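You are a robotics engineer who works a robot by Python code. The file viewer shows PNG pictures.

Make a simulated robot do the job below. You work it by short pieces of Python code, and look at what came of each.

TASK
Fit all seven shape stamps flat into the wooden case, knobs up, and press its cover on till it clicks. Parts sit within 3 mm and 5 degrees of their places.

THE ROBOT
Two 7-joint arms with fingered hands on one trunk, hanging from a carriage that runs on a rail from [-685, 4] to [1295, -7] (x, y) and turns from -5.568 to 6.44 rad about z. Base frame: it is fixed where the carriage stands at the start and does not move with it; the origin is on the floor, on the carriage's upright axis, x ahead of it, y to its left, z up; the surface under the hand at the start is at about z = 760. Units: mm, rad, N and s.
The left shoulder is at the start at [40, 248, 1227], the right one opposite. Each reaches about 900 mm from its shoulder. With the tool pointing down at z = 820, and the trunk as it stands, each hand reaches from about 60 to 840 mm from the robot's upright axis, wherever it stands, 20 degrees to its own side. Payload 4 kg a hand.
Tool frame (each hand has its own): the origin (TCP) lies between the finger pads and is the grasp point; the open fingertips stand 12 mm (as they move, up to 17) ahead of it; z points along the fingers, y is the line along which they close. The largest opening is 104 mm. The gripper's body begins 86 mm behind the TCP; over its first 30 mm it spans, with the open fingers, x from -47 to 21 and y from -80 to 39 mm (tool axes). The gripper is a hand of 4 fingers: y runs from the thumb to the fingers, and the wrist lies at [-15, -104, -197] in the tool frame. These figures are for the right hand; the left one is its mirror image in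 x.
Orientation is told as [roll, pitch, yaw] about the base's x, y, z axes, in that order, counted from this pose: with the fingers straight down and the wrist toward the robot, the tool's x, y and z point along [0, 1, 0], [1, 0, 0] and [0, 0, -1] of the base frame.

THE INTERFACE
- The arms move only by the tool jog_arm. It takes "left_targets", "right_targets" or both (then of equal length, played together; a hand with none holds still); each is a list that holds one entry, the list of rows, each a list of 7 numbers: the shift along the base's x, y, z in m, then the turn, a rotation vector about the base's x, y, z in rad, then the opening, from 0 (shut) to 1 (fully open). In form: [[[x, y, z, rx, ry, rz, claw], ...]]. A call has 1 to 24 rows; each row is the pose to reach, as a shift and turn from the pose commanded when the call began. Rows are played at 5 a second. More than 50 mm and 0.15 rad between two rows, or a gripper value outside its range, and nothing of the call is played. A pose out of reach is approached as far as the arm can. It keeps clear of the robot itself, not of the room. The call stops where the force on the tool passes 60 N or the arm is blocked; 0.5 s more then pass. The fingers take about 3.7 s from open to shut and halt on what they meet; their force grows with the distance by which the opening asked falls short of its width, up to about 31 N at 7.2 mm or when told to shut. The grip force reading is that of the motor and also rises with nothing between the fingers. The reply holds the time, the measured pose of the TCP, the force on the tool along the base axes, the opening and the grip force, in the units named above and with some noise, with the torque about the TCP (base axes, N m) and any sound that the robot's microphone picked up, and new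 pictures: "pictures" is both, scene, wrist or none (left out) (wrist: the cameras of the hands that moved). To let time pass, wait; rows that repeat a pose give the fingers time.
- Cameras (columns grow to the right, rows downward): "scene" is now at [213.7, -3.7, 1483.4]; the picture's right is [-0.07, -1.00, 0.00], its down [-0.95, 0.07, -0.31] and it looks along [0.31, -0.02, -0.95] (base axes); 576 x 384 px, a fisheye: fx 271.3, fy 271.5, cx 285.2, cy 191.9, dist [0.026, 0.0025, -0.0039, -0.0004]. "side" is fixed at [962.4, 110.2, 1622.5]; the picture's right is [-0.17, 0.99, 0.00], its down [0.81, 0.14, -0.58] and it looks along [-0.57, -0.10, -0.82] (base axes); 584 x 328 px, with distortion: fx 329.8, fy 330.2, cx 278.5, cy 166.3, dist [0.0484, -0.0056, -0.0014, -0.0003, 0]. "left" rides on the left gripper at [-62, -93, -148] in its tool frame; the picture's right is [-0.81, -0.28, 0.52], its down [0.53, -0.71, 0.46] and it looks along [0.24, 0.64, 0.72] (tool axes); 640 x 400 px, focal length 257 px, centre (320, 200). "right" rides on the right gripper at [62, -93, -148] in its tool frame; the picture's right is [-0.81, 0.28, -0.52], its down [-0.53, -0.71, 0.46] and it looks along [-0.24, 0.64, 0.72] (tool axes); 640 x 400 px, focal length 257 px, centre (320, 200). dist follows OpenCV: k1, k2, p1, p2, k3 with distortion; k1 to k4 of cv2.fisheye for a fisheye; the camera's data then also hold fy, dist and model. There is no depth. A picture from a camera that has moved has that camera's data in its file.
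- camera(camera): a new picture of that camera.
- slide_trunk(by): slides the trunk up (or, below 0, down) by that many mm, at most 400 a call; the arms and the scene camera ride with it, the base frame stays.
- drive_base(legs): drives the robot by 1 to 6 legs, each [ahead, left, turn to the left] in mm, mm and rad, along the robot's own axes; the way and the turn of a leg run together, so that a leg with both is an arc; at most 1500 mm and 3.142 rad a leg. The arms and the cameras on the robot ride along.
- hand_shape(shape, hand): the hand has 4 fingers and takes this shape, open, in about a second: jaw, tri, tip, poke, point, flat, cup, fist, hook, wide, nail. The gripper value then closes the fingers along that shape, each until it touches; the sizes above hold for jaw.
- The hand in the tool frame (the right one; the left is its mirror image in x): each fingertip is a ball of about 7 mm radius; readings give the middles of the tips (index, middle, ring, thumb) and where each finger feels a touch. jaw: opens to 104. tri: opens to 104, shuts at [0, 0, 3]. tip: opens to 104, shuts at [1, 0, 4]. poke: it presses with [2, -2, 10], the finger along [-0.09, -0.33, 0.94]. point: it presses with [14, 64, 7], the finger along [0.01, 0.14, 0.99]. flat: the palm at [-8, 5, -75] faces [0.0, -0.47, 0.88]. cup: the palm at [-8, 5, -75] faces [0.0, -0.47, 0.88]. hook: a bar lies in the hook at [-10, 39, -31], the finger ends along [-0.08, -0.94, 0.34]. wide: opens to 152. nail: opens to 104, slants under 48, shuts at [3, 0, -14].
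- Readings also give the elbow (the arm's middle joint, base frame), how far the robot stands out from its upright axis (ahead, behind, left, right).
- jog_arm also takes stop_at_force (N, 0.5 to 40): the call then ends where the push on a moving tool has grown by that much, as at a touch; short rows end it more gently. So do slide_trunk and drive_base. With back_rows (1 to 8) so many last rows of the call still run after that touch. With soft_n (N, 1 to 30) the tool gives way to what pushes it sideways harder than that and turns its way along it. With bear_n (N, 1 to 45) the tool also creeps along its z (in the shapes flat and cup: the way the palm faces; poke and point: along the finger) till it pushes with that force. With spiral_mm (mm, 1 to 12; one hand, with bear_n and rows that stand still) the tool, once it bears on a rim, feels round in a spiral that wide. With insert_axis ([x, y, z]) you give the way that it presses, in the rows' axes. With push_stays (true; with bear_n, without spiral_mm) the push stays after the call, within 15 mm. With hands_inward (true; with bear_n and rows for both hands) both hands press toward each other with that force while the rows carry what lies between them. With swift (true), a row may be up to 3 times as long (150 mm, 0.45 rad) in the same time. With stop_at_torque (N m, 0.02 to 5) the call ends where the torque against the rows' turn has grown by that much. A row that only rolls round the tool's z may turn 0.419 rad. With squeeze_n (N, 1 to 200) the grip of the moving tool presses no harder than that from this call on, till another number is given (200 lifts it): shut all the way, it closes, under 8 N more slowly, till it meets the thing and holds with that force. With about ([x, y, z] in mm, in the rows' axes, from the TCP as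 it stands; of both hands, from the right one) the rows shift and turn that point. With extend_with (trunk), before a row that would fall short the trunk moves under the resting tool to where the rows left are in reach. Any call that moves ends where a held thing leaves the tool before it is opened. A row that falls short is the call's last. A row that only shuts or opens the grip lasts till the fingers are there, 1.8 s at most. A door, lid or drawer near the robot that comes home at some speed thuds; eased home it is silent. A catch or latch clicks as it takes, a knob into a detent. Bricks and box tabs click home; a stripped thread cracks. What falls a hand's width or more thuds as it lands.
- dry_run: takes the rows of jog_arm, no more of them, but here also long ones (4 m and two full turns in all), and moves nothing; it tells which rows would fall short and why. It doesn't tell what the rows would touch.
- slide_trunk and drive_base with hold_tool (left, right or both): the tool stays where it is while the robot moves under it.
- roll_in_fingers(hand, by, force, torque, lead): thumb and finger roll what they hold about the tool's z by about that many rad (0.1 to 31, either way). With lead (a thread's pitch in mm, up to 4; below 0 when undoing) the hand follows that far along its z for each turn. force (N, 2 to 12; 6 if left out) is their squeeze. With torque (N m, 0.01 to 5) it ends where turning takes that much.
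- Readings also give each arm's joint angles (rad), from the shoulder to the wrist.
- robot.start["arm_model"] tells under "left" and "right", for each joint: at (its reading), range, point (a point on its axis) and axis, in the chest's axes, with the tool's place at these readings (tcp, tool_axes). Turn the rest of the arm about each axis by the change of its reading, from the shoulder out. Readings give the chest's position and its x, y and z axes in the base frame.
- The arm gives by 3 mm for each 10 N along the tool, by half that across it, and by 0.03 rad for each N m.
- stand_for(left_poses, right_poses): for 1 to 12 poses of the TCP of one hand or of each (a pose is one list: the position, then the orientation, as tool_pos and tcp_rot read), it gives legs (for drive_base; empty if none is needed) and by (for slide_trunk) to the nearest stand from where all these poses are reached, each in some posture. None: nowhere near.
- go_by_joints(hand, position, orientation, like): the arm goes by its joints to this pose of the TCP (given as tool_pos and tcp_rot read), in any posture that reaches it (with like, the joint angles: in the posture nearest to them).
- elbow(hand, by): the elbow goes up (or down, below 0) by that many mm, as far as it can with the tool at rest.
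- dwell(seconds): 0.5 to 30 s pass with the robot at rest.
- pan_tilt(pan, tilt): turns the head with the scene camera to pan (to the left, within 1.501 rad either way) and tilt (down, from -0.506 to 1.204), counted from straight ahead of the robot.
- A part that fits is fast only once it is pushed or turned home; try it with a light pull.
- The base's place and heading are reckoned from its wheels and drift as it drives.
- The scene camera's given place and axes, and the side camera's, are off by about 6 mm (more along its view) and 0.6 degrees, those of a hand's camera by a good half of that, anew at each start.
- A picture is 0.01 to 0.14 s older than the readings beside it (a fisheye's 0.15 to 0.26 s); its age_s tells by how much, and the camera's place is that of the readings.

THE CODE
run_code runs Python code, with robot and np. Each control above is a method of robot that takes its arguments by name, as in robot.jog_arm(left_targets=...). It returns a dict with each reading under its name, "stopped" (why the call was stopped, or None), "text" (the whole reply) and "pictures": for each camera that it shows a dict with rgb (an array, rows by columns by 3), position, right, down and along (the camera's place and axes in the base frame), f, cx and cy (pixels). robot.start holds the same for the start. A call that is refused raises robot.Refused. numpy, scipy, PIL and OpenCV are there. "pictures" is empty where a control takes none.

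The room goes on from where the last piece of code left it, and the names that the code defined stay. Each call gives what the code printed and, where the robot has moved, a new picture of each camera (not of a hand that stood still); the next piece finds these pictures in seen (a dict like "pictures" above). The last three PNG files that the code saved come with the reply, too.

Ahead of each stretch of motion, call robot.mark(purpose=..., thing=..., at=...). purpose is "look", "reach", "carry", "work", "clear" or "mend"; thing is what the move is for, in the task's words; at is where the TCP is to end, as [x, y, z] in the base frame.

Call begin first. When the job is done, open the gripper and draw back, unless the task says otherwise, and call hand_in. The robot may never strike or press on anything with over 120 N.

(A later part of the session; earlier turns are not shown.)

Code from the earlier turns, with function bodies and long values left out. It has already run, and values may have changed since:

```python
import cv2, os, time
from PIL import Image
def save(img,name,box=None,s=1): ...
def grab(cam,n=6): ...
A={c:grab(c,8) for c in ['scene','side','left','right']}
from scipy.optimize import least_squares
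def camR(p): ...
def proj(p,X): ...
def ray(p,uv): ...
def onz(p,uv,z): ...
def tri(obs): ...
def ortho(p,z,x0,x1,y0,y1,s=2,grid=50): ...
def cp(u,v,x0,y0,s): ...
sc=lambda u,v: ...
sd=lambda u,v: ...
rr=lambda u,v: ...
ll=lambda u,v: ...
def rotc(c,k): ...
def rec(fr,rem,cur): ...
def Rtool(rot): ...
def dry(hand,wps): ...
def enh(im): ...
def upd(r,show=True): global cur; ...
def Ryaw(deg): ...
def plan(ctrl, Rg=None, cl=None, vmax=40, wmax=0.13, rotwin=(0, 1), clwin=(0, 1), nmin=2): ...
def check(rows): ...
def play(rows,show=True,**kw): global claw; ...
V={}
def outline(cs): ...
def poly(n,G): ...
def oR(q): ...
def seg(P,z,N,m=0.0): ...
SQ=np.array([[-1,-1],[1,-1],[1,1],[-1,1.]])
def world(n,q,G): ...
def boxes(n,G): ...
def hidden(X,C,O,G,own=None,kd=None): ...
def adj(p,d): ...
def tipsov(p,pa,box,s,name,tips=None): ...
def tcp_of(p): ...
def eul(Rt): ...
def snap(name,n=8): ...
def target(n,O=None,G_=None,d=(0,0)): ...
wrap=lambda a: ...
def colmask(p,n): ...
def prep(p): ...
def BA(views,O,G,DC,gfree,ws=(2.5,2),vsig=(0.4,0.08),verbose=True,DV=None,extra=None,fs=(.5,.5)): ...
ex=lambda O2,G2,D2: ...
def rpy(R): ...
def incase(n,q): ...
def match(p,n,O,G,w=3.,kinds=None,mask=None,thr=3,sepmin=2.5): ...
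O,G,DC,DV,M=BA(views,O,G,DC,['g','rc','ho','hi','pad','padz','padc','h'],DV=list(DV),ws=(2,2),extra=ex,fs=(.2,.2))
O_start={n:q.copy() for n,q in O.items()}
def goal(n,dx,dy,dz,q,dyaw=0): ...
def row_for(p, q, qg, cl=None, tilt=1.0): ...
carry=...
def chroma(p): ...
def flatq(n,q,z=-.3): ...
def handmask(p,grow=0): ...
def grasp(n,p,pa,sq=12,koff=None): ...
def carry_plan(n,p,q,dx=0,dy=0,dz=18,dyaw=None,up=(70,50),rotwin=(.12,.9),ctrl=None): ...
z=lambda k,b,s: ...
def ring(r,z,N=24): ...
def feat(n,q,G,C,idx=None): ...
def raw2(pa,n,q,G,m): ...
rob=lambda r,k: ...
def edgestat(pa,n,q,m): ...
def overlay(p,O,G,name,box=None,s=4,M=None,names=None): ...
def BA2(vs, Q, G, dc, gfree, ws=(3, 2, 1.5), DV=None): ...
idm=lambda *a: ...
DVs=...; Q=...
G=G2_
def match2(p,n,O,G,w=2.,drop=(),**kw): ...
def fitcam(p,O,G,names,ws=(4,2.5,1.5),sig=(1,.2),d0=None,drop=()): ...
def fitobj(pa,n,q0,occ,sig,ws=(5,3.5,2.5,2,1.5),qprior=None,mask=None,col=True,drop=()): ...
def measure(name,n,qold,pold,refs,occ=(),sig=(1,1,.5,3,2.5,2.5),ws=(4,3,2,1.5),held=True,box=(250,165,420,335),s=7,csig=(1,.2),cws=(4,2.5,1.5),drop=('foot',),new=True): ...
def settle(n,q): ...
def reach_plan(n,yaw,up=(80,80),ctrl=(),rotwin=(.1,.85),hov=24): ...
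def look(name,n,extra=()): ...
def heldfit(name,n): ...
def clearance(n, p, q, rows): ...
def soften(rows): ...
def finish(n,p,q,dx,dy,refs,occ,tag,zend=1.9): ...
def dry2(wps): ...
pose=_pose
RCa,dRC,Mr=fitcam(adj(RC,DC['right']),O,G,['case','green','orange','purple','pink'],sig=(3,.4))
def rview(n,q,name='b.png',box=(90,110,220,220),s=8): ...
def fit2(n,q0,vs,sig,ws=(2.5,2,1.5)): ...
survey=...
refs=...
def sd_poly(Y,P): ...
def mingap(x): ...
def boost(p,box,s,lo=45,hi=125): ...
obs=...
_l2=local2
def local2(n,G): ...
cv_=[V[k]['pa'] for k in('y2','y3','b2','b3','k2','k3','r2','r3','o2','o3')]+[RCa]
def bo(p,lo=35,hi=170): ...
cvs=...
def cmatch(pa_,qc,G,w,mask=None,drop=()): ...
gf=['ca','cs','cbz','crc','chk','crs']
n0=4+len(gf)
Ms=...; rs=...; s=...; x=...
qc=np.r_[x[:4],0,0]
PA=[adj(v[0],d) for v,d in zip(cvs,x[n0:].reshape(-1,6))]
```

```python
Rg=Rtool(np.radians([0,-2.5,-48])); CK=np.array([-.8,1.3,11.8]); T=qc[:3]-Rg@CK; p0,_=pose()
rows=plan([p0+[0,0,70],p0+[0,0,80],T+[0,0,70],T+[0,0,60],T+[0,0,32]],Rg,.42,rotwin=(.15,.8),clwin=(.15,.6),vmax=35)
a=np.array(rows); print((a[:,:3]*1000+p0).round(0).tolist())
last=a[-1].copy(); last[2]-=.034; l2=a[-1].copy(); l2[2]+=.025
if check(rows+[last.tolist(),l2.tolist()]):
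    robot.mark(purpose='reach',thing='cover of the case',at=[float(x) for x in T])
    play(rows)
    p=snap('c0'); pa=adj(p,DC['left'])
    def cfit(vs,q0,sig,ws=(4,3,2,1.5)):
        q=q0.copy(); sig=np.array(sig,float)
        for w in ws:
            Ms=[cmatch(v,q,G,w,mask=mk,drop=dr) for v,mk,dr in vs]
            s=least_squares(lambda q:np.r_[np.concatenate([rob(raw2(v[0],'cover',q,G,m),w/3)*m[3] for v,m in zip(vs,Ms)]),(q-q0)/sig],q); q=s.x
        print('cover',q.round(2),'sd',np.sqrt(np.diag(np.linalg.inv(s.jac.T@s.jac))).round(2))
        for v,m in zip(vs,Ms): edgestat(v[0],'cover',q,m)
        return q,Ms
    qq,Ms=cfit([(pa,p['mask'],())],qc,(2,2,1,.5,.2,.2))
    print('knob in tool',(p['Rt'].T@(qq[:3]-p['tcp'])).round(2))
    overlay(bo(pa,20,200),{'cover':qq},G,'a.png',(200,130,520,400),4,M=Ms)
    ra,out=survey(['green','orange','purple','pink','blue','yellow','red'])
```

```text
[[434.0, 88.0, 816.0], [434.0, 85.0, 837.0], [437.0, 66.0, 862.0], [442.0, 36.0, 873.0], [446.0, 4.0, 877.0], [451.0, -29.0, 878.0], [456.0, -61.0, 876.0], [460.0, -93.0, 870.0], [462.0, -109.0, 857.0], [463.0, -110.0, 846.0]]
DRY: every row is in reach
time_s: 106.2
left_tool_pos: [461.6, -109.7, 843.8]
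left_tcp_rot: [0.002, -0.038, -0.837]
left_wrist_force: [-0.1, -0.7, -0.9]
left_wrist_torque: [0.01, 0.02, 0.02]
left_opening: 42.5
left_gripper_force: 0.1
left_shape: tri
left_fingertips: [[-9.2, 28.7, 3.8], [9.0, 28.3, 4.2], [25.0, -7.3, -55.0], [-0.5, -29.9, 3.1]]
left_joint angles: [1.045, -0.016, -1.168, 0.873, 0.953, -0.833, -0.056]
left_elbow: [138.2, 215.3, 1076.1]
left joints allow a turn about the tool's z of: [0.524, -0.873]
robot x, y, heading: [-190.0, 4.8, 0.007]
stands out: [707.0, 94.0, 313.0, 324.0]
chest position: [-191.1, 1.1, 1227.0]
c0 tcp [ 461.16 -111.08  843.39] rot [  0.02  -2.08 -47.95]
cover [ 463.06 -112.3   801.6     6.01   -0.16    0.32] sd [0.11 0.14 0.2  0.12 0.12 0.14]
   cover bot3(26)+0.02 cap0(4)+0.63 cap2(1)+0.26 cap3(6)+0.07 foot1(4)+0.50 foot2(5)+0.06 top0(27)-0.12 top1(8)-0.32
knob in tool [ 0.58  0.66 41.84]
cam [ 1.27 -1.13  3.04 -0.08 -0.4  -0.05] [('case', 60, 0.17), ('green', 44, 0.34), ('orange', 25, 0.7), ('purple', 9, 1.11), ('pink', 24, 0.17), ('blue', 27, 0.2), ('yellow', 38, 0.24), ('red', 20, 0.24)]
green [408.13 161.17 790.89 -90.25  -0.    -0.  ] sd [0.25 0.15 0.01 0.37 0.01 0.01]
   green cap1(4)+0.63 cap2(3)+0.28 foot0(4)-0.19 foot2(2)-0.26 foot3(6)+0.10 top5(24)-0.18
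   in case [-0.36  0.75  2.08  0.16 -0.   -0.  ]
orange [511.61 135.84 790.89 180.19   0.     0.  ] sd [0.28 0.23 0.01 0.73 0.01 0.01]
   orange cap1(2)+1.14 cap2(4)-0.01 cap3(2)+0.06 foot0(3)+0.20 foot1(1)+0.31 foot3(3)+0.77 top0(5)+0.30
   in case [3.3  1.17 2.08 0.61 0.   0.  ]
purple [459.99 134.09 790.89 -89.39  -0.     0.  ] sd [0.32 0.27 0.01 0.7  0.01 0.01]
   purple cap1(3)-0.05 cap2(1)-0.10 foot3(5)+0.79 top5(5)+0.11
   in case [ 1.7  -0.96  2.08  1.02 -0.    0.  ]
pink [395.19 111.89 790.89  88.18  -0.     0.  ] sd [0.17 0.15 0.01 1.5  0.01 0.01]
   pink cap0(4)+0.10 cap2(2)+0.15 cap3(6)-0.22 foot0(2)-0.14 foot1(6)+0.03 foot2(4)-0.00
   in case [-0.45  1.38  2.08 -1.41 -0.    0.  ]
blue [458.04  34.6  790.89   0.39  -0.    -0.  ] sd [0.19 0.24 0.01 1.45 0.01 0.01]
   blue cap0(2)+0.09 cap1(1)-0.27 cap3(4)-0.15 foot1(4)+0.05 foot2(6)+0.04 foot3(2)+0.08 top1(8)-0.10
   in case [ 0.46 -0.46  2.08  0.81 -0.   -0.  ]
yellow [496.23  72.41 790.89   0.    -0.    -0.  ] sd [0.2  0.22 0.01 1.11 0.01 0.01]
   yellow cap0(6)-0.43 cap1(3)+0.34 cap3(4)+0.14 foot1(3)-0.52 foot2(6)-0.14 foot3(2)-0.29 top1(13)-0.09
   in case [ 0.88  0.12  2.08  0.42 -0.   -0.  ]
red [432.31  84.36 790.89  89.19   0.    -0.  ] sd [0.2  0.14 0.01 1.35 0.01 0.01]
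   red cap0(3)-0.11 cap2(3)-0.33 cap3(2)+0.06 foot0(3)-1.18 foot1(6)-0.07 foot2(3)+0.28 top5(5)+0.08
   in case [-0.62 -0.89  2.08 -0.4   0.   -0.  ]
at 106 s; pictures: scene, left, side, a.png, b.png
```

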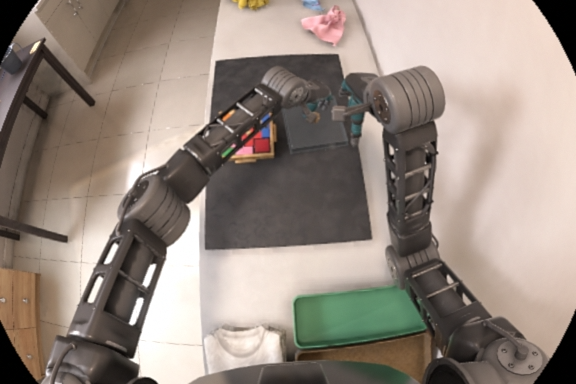

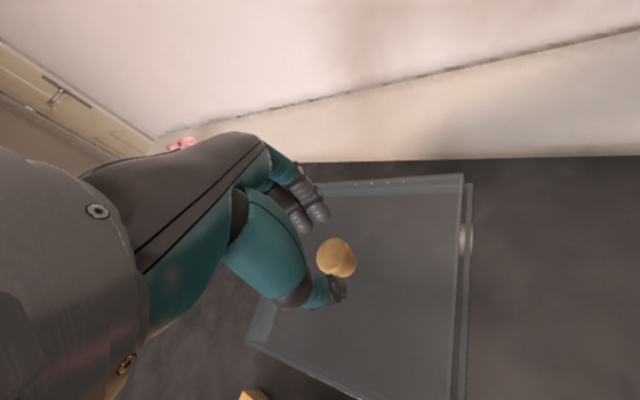

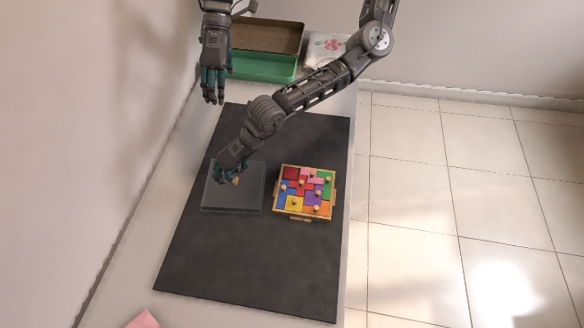

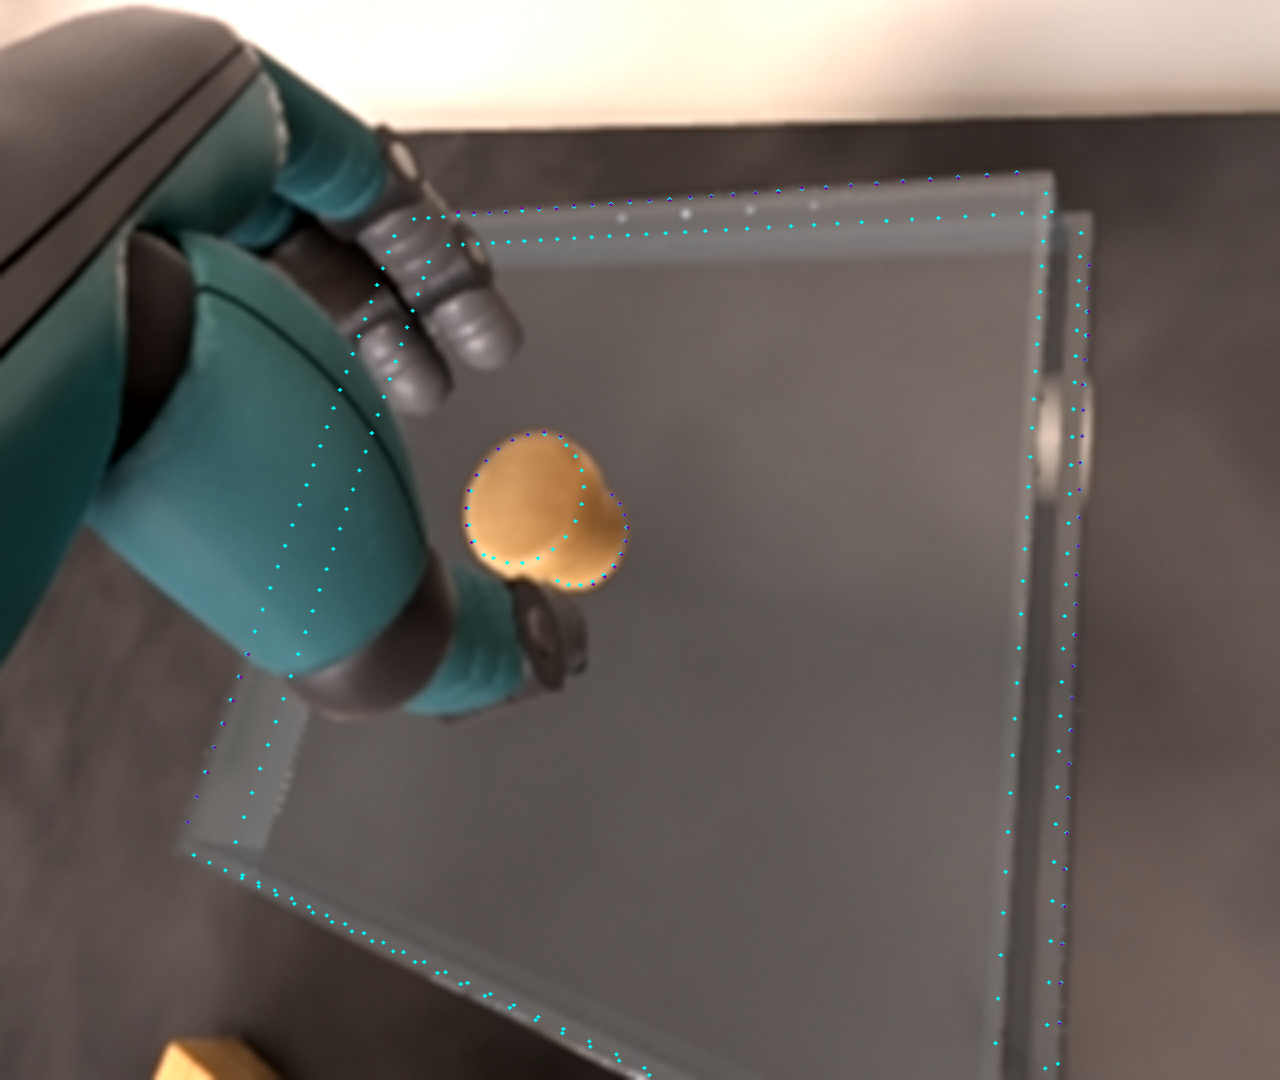

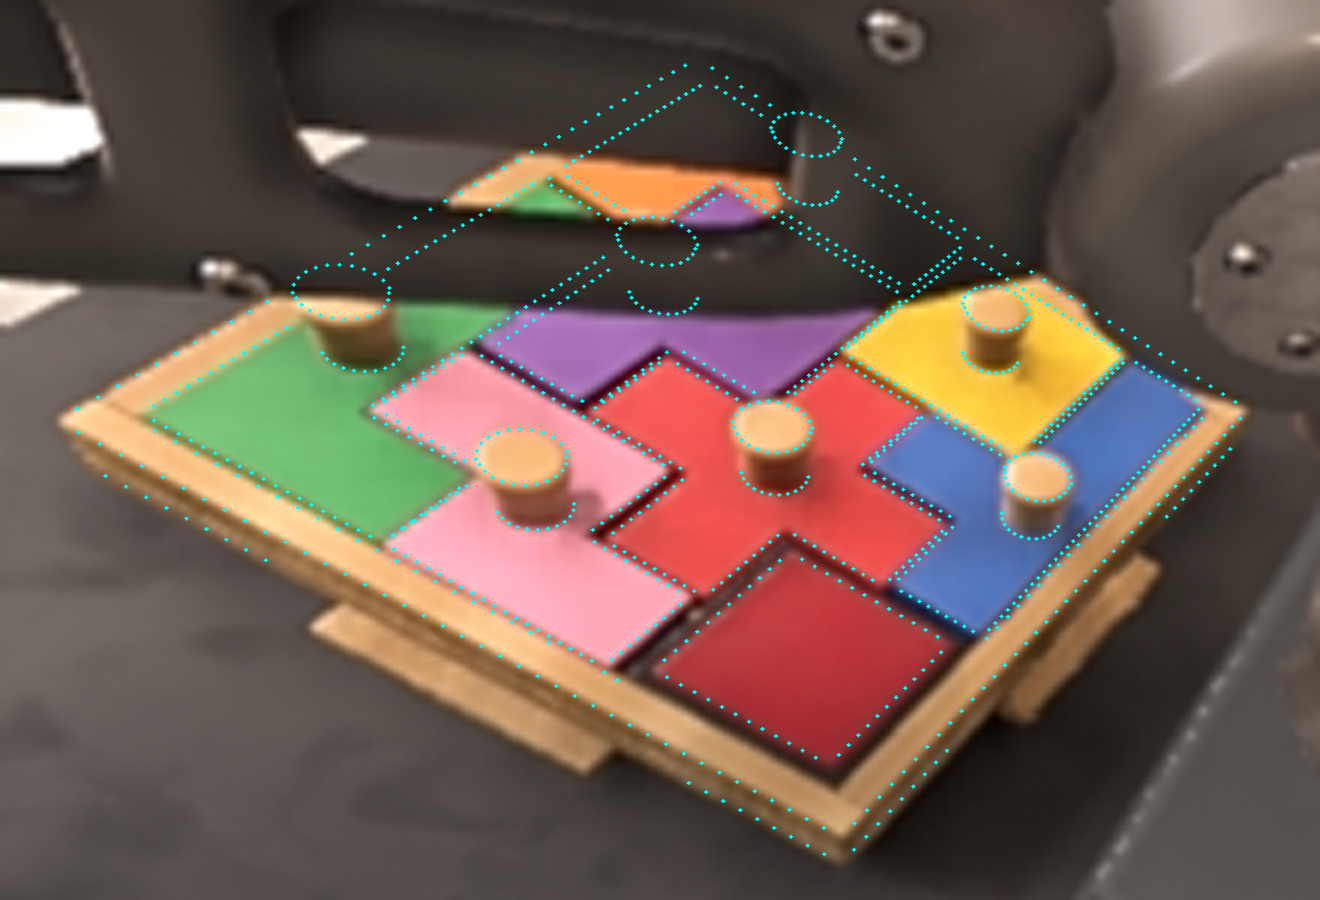

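```python
for n in('red','pink'): O[n]=out[n]
sv=grab('side',10); save(sv['rgb'],'c.png',(265,155,345,228),12)
def cmatch(pa_,qc,G,w,mask=None,drop=()):
    m=match2(pa_,'cover',{'cover':qc},G,w,drop=drop,thr=1,mask=mask); L=local2('cover',G); kd=L['kd'][m[0]]
    c=oR(qc).T@(pa_['position']-qc[:3]); co=np.cross(L['T'][m[0]],[0,0,1])@c
    o=np.stack([(G['ca']-co)/c[2],(G['cs']-co)/(c[2]-G['csz']),(G['cs']-co)/(c[2]-G['cbz'])],1)
    k=(np.array(['top','stop','bot'])[o.argmax(1)]==kd)|np.isin(kd,['cap','foot'])
    k&=~(np.isin(kd,['top','stop'])&(np.abs(o[:,0]-o[:,1])<.008))
    return tuple(a[k] for a in m)
_l3=local2
def local2(n,G):
    r=_l3(n,G)
    if n=='cover': r['dep']=np.where(r['kd']=='bot',2000.*0+60,r['dep'])
    return r
G.update(cs=88.,cbz=-32.5,csz=-21.5)
cv2_=cvs+[(adj(V['c0'],DC['left']),{}),(V['k0']['pa'],{})]
gf=['ca','cs','cbz','crc','chk','crs']; n0=4+len(gf); x=np.r_[qc[:4],[G[k] for k in gf],x[n0:],np.zeros(12)]
for w in(2.5,2,1.5):
    Gc={**G,**dict(zip(gf,x[4:]))}; PA=[adj(v[0],d) for v,d in zip(cv2_,x[n0:].reshape(-1,6))]
    Ms=[cmatch(pa_,np.r_[x[:4],0,0],Gc,w) for pa_ in PA]; Mo=[{n:match2(pa_,n,v[1],G,w,drop=('in','pbot','pad')) for n in v[1]} for pa_,v in zip(PA,cv2_)]
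    def rs(x):
        Gc={**G,**dict(zip(gf,x[4:]))}; D=x[n0:].reshape(-1,6); out=[(D/np.repeat([1,.15],3)).ravel()]
        for v,d,m,mo in zip(cv2_,D,Ms,Mo):
            pa_=adj(v[0],d); out.append(rob(raw2(pa_,'cover',np.r_[x[:4],0,0],Gc,m),w/4)*m[3])
            out+=[rob(raw2(pa_,n,v[1][n],G,mm),w/4)*mm[3] for n,mm in mo.items() if len(mm[0])]
        return np.concatenate(out)
    s=least_squares(rs,x,max_nfev=8,x_scale='jac'); x=s.x
G.update(zip(gf,x[4:])); qc=np.r_[x[:4],0,0]; print(qc.round(2),{k:round(G[k],2) for k in gf+['csz']},np.sqrt(np.diag(np.linalg.inv(s.jac.T@s.jac)))[:n0].round(2))
PA=[adj(v[0],d) for v,d in zip(cv2_,x[n0:].reshape(-1,6))]
for pa_,m in zip(PA,Ms): edgestat(pa_,'cover',qc,m)
pa=adj(p,DC['left']); qq,Mq=cfit([(pa,p['mask'],())],qc,(2,2,1,.5,.2,.2))
print('knob in tool',(p['Rt'].T@(qq[:3]-p['tcp'])).round(2))
overlay(bo(PA[-1],25,130),{'cover':qc},G,'a.png',(130,270,330,400),6,M=[Ms[-1]]);overlay(bo(PA[1]),{'cover':qc},G,'b.png',(330,0,630,200),5,M=[Ms[1]]);
```

```text
[ 463.17 -111.92  802.39    5.96    0.      0.  ] {'ca': 82.9, 'cs': 86.6, 'cbz': -34.14, 'crc': 13.79, 'chk': 24.32, 'crs': 10.64, 'csz': -21.5} [0.07 0.12 0.14 0.04 0.09 0.1  0.16 0.05 0.09 0.07]
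   cover bot2(30)-0.17 cap0(2)+0.07 cap2(5)-0.06 cap3(6)+0.05 foot0(4)+0.12 foot1(6)+0.06 foot2(1)-0.14 top0(11)-0.14 top1(30)+0.19
   cover bot2(30)-0.19 cap0(2)+0.04 cap2(5)-0.03 cap3(6)-0.01 foot0(4)+0.17 foot1(6)+0.07 foot2(1)-0.33 top0(13)-0.07 top1(30)+0.23
   cover bot2(27)+0.02 bot3(30)+0.24 cap0(3)+0.16 cap2(4)-0.14 cap3(6)+0.06 foot0(3)+0.03 foot1(6)-0.04 foot2(2)+0.04 top0(29)-0.11 top1(28)+0.02
   cover bot2(27)+0.04 bot3(30)-0.14 cap0(3)-0.08 cap2(4)+0.12 cap3(6)+0.07 foot0(3)-0.04 foot1(6)+0.06 foot2(2)+0.71 top0(28)+0.01 top1(27)-0.10
   cover bot2(30)-0.04 bot3(21)+0.89 cap0(3)+0.10 cap2(4)-0.10 cap3(6)+0.05 foot0(3)-0.02 foot1(6)+0.03 foot2(2)+0.33 top0(19)-0.03 top1(30)+0.08
   cover bot2(30)-0.05 bot3(27)+0.05 cap0(3)-0.08 cap2(4)-0.11 cap3(6)-0.13 foot0(3)-0.24 foot1(6)-0.02 foot2(2)+0.27 top0(18)+0.29 top1(30)+0.06
   cover bot2(22)+0.20 bot3(27)+0.66 cap0(2)+0.08 cap2(4)-0.02 cap3(6)+0.08 foot0(4)-0.00 foot1(6)-0.01 foot2(2)-0.09 top0(30)+0.02 top1(20)-0.05
   cover bot2(25)+0.17 bot3(30)-0.10 cap0(2)+0.02 cap2(4)-0.11 cap3(6)+0.10 foot0(4)-0.21 foot1(6)-0.02 foot2(2)-0.09 top0(30)+0.07 top1(26)-0.11
   cover bot2(26)+0.03 cap2(6)-0.18 cap3(6)-0.23 foot0(6)-0.10 foot1(6)-0.04 top0(21)-0.03 top1(17)+0.43 top3(30)+0.22
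   cover bot2(27)-0.03 cap2(6)-0.07 cap3(6)-0.22 foot0(6)-0.14 foot1(6)-0.17 top0(20)-0.13 top1(24)+0.23 top3(30)-0.03
   cover bot2(23)-0.02 cap0(1)-0.24 cap3(1)-0.13 foot0(5)+0.02 foot1(1)+0.04 top0(7)+0.27 top1(30)-0.06
   cover cap3(3)-0.01 foot0(5)-0.37 foot1(2)-0.81 foot3(1)+0.03 top0(12)-0.18 top1(30)-0.01
   cover bot3(27)+0.37 cap0(6)+0.27 cap2(1)-0.21 cap3(6)+0.09 foot1(6)-0.11 foot2(5)-0.07 top0(28)+0.05 top1(30)-0.17
   cover cap0(5)-0.10 cap2(3)+0.03 cap3(6)+0.03 foot0(1)-0.59 foot1(6)+0.93 foot2(1)+1.22 top1(30)-0.07
   cover bot3(26)-0.03 cap0(4)+0.60 cap2(1)+0.18 cap3(6)+0.03 foot1(4)+0.49 foot2(5)+0.00 top0(27)-0.04 top1(8)-0.50
   cover bot2(18)+0.00 bot3(4)-0.03 foot1(2)+0.62
cover [ 463.12 -112.28  801.63    5.99   -0.19    0.3 ] sd [0.11 0.14 0.2  0.11 0.12 0.13]
   cover bot3(26)-0.02 cap0(4)+0.55 cap2(1)+0.27 cap3(6)+0.03 foot1(4)+0.50 foot2(5)+0.05 top0(27)-0.09 top1(8)-0.36
knob in tool [ 0.63  0.69 41.81]
at 106 s; pictures: c.png, a.png, b.png
```

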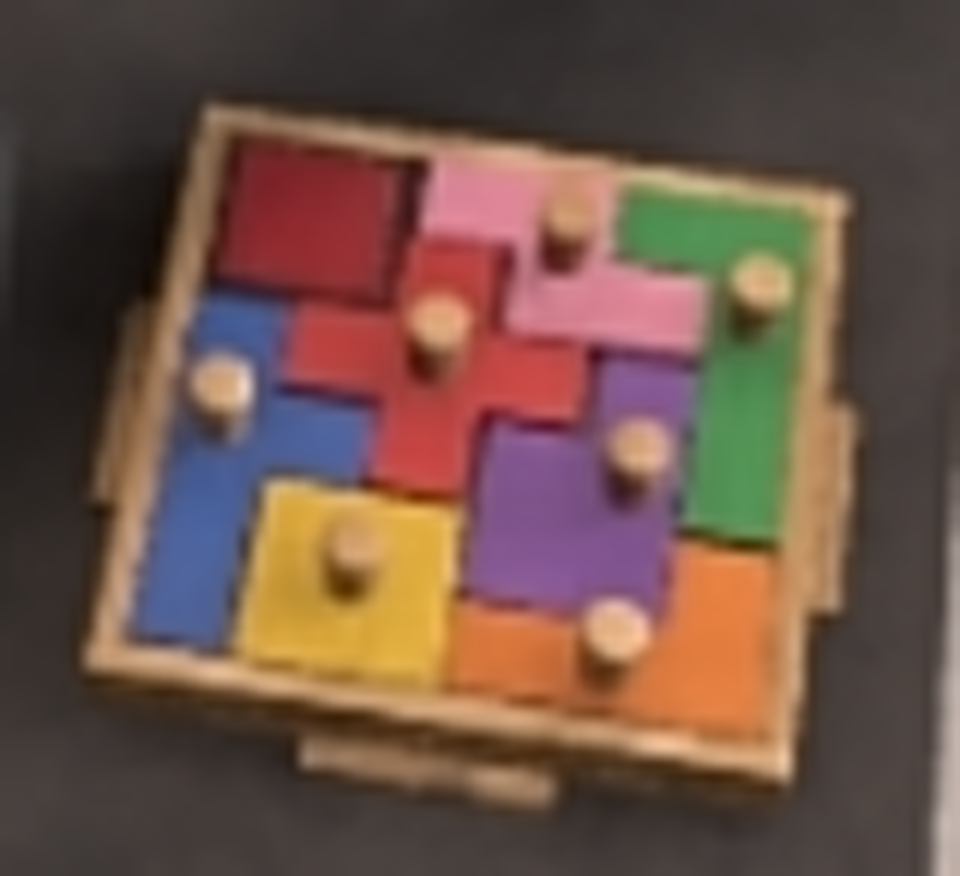

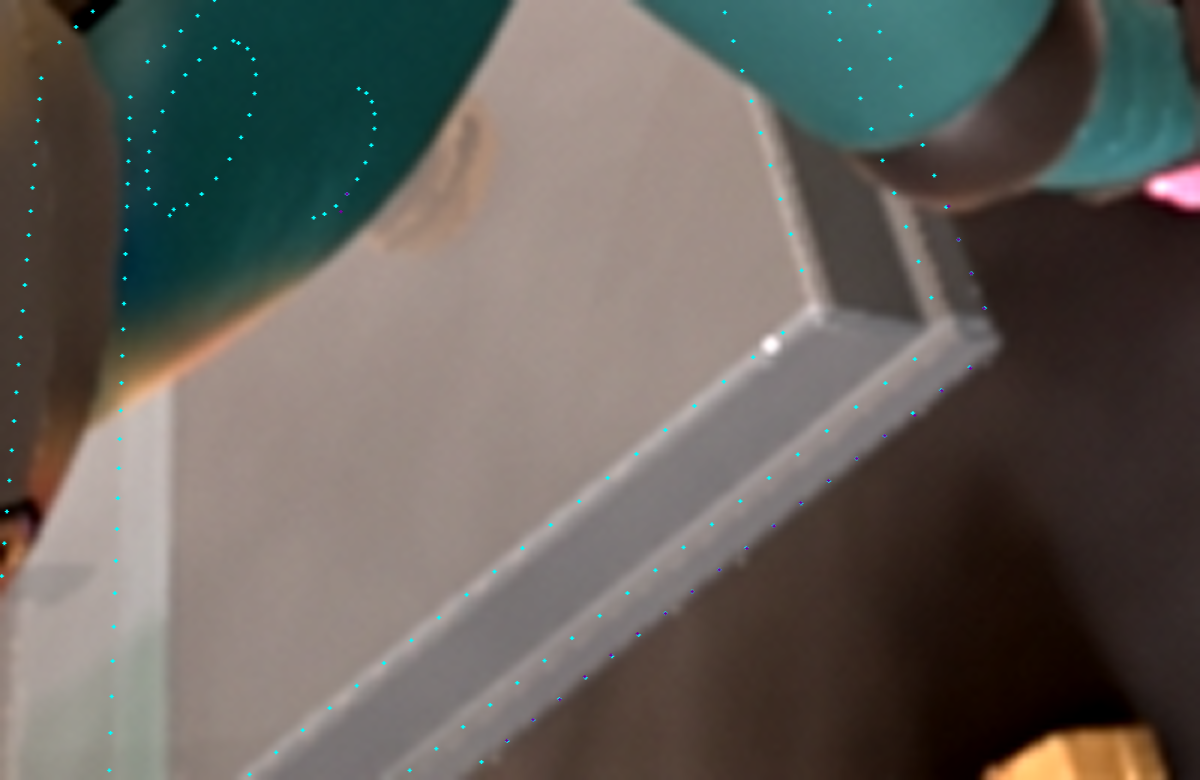

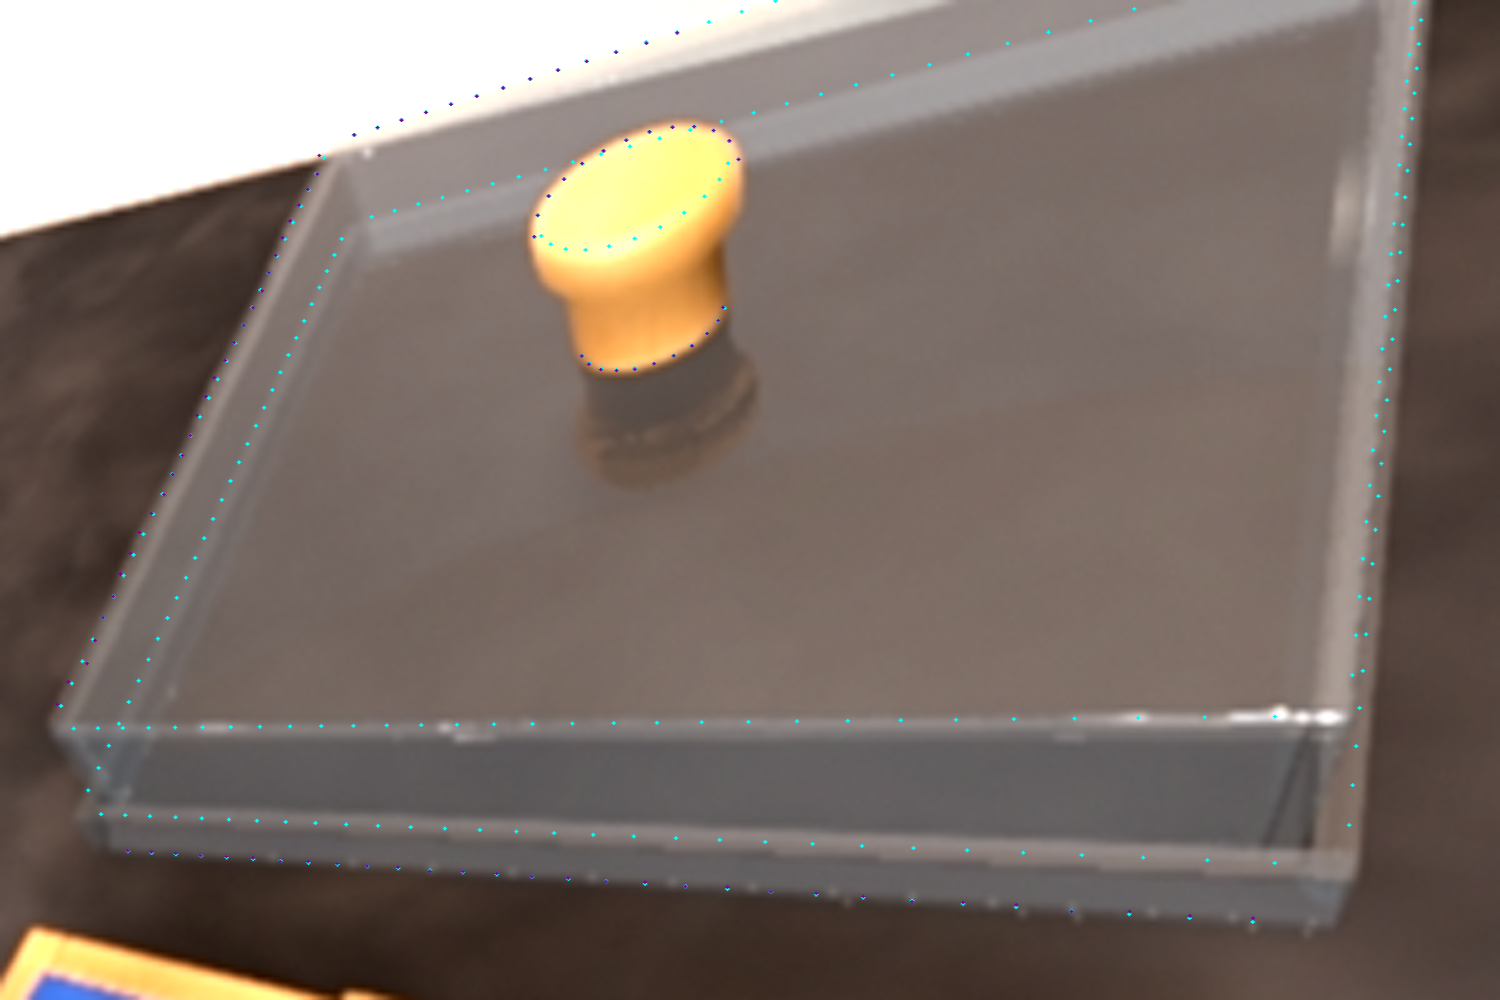

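```python
sh=qq[:3]-p['Rt']@[-.8,1.3,12.0]-p['tcp']; print(sh.round(2))
rows=[[float(x) for x in (*(np.r_[sh[:2]*min(1,2.5*f),sh[2]*f]/1000),0,0,0,c)] for f,c in [(.3,.42),(.62,.42),(.87,.4),(1,.36),(1,0),(1,0)]]
if check(rows):
    play(rows,squeeze_n=22)
    p=snap('c1'); pa=adj(p,DC['left'])
    q,Mq=cfit([(pa,p['mask'],('foot',))],qq,(2,2,1,2,.5,.5))
    print('knob in tool',(p['Rt'].T@(q[:3]-p['tcp'])).round(2))
    overlay(bo(pa,20,200),{'cover':q},G,'a.png',(180,110,520,400),4,M=Mq)
    r=grab('right',6); save(r['rgb'],'b.png',(165,130,325,290),7)
```

```text
[  1.39   0.62 -29.81]
DRY: every row is in reach
time_s: 109.6
left_tool_pos: [463.2, -108.8, 814.8]
left_tcp_rot: [0.002, -0.038, -0.837]
left_wrist_force: [-2.0, 1.6, 3.7]
left_mean force: [-1.52, 1.83, 3.59]
left_wrist_torque: [-0.03, 0.05, -0.05]
left_opening: 13.9
left_gripper_force: 21.8
left_shape: tri
left_fingertips: [[-9.2, 14.4, 3.8], [8.7, 13.7, 4.3], [25.2, -7.1, -62.1], [0.0, -14.1, 3.3]]
left_touch: [[-7.0, 10.8, 0.9], [4.9, 10.6, 3.9], -, [-2.8, -12.1, 2.1]]
left_joint angles: [1.068, -0.033, -1.281, 0.78, 1.059, -0.733, -0.08]
left_elbow: [137.4, 209.9, 1079.4]
left joints allow a turn about the tool's z of: [0.349, -0.873]
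robot x, y, heading: [-190.0, 4.8, 0.007]
stands out: [707.0, 94.0, 309.0, 324.0]
chest position: [-191.0, 1.3, 1226.9]
c1 tcp [ 464.37 -107.83  815.39] rot [ -0.01  -2.16 -48.08]
cover [ 464.93 -111.82  801.05    5.83   -0.31    0.02] sd [0.15 0.79 0.49 0.11 0.37 0.23]
   cover bot3(27)-0.02 top0(27)-0.01 top1(8)-0.06
knob in tool [-2.24  2.79 14.46]
at 110 s; pictures: scene, left, side, a.png, b.png
```

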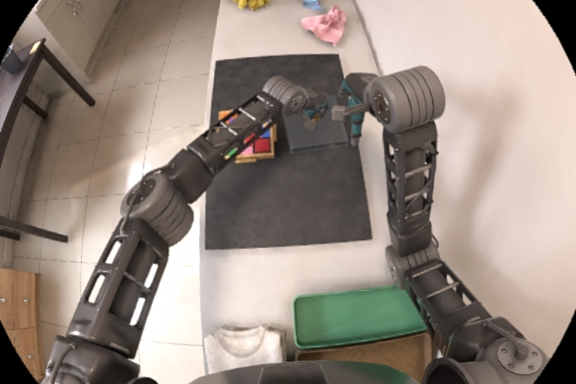

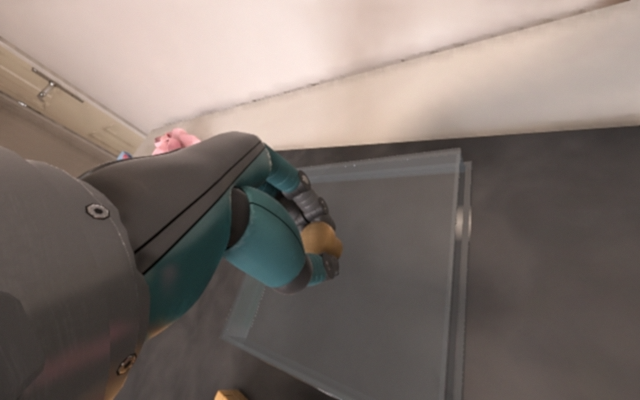

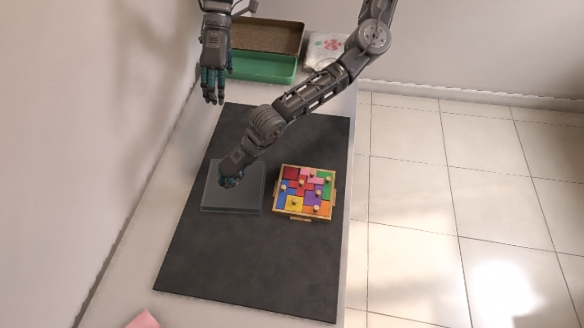

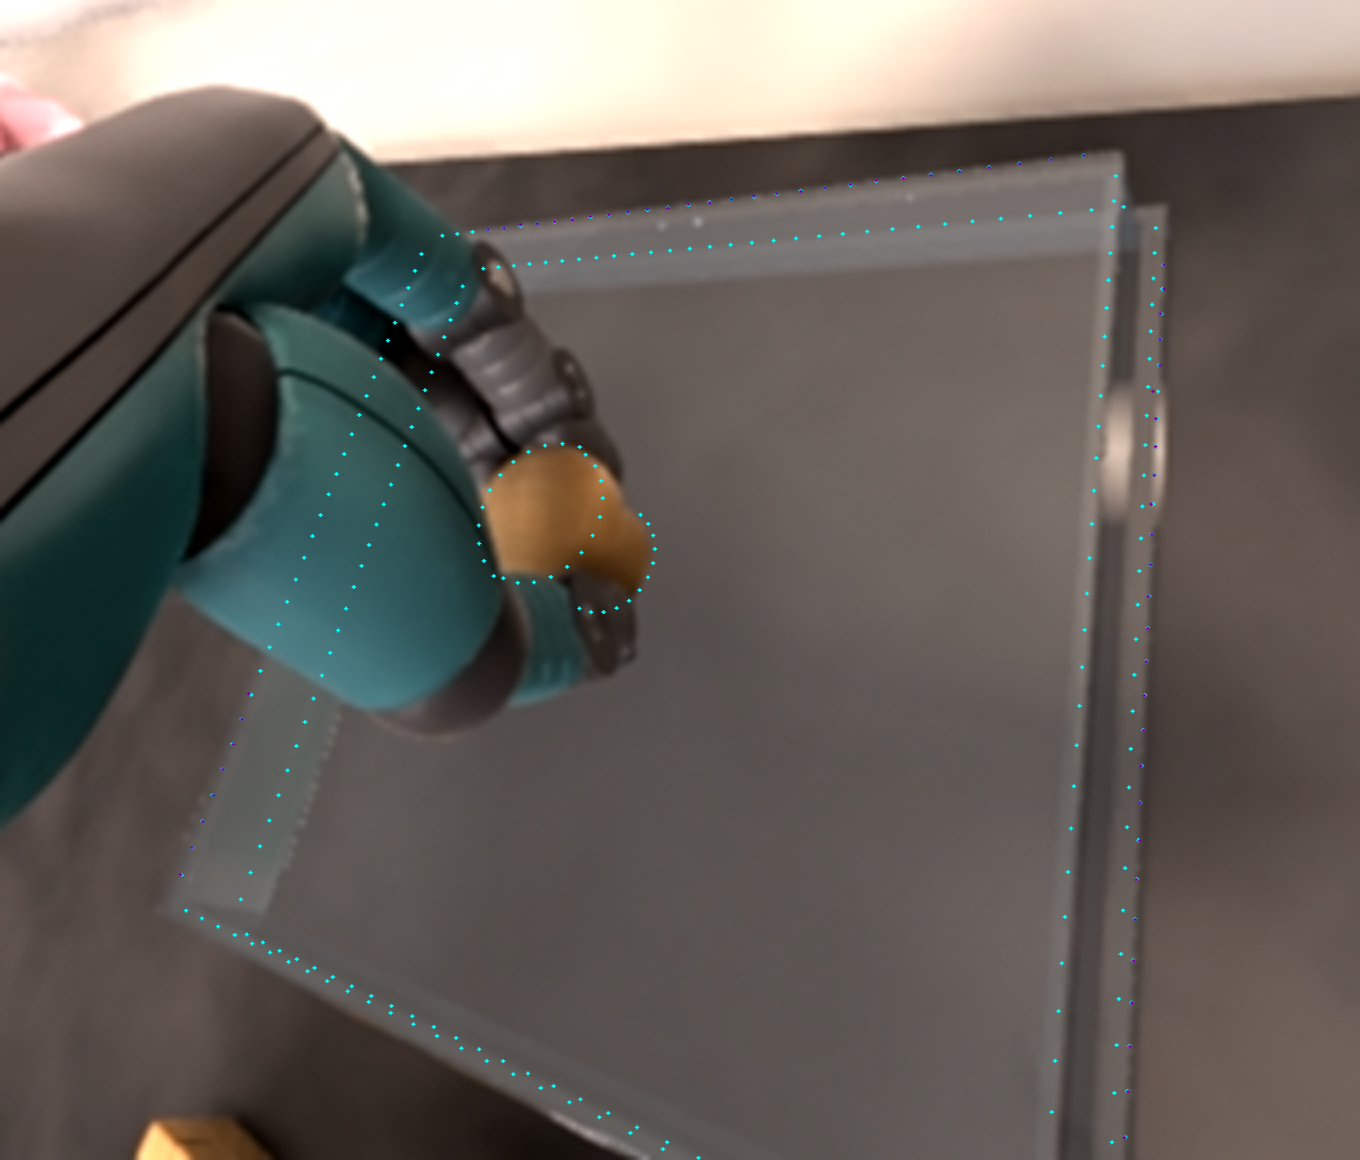

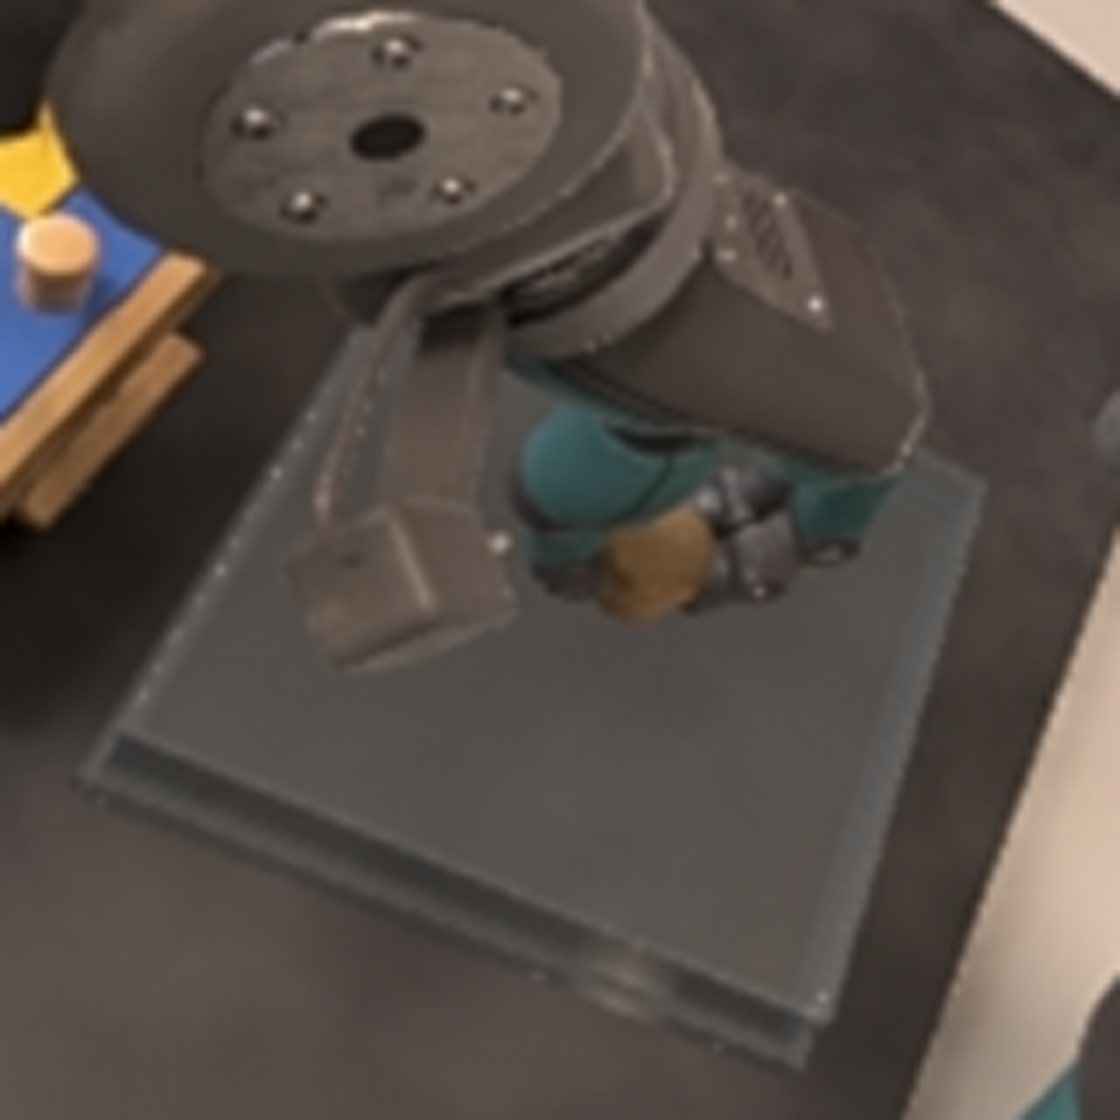

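```python
qg=np.r_[O['case'][:2],843.5,O['case'][3],0,0]; qq=q.copy(); qq[4:]=0
dR=oR(qg)@oR(qq).T; T=qg[:3]-dR@p['Rt']@[-1.5,2,13.7]; Rg=dR@p['Rt']; p0,_=pose()
rows=soften(plan([p0+[0,0,55],p0+[0,0,72],p0+[0,15,75],T+[0,-15,32],T+[0,0,25],T],Rg,rotwin=(.25,.85),vmax=24))
a=np.array(rows); print((a[:,:3]*1000+p0).round(0).tolist())
COV=np.array([5000,0,0,0,0,0.])
if clearance('cover',p,q,rows)>5 and check(rows):
    robot.mark(purpose='carry',thing='cover of the case',at=[float(T[0]),float(T[1]),829.])
    play(rows)
    def cmeasure(name,qold,pold,sig=(1.5,1.5,1,4,3,3),ws=(9,6,4,2.5,1.5),new=True,fitc=True):
        p=snap(name) if new else V[name]; p['tcp'],p['Rt']=tcp_of(p); p0=adj(p,DC['left'])
        mk=handmask(p); cv2.circle(mk,(322,243),27,255,-1); p['mask']=mk
        pa,d,Mc=fitcam(p0,O,G,refs,ws=(5,3.5,2.5,1.5),sig=(1.5,.2),drop=('in','pbot')); p['pa']=pa
        dR=pa['R']@p0['R'].T; p['tcp']=pa['position']+dR@(p['tcp']-p0['position']); p['Rt']=dR@p['Rt']
        q0=carry(qold,pold,p); print('predicted',rel(q0).round(2))
        m2=handmask(p); cv2.ellipse(m2,(316,238),(24,24),0,170,310,0,-1); p['m2']=m2
        q,Mq=cfit([(pa,m2,('foot',))],q0,sig,ws)
        print('in tool',(p['Rt'].T@(q[:3]-p['tcp'])).round(2),'ON CASE',rel(q).round(2))
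        overlay(pa,{'cover':q,'case':O['case']},G,'a.png',(180,110,520,400),4,M=Mq+[Mc['case']])
        return p,q
    rel=lambda q:np.r_[oR(O['case']).T@(q[:3]-O['case'][:3]),q[3]-O['case'][3],q[4:]]
    p,q=cmeasure('c2',q,p)
    rv=rview('cover',q,box=(0,50,230,240),s=6)
```

```text
[[464.0, -108.0, 823.0], [464.0, -108.0, 838.0], [464.0, -104.0, 860.0], [463.0, -89.0, 876.0], [461.0, -67.0, 882.0], [459.0, -45.0, 884.0], [457.0, -22.0, 885.0], [454.0, -0.0, 886.0], [452.0, 22.0, 885.0], [450.0, 45.0, 883.0], [448.0, 67.0, 880.0], [446.0, 86.0, 875.0], [446.0, 96.0, 868.0], [445.0, 100.0, 863.0], [445.0, 100.0, 859.0], [445.0, 101.0, 857.0]]
clearance [32, 32, 31, 36, 25, 23, 25, 26, 25, 23, 21, 15, 12, 12, 14, 14]
DRY: every row is in reach
time_s: 113.1
left_tool_pos: [444.6, 99.4, 855.3]
left_tcp_rot: [-0.001, -0.043, -0.94]
left_wrist_force: [0.5, 0.1, -1.6]
left_wrist_torque: [0.02, 0.0, 0.0]
left_opening: 13.8
left_gripper_force: 21.5
left_shape: tri
left_fingertips: [[-9.2, 14.4, 3.8], [8.8, 13.5, 2.7], [24.8, -3.8, -66.3], [0.0, -14.1, 3.3]]
left_touch: [[-7.3, 12.5, 1.2], [5.2, 10.9, 3.6], -, [-0.6, -11.7, 0.3]]
left_joint angles: [0.995, 0.562, -1.166, 1.326, 1.309, -0.862, -0.347]
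left_elbow: [97.5, 398.1, 1080.7]
left joints allow a turn about the tool's z of: [1.047, -2.793]
robot x, y, heading: [-190.0, 4.8, 0.007]
stands out: [688.0, 94.0, 478.0, 324.0]
chest position: [-191.2, 1.1, 1226.5]
c2 tcp [443.02  98.41 855.96] rot [ -0.2   -2.39 -53.8 ]
cam [-0.35 -0.4   0.98 -0.12 -0.05  0.06] [('case', 91, 0.12), ('green', 44, 0.27), ('orange', 30, 0.12), ('purple', 57, 0.31), ('pink', 61, 0.53), ('blue', 55, 0.23), ('yellow', 13, 0.44)]
predicted [-1.33 -3.52 52.47  0.56 -0.46  0.04]
cover [444.55  94.67 839.9    1.06  -0.72  -2.26] sd [0.14 0.16 0.2  0.15 0.13 0.18]
   cover bot3(23)-0.12 cap0(1)-0.19 cap2(1)-0.12 cap3(5)+0.08 top0(26)-0.00 top1(9)+0.13
in tool [-1.63  2.54 15.83] ON CASE [-0.96 -2.99 51.09  1.47 -0.72 -2.26]
at 113 s; pictures: scene, left, side, a.png, b.png
```

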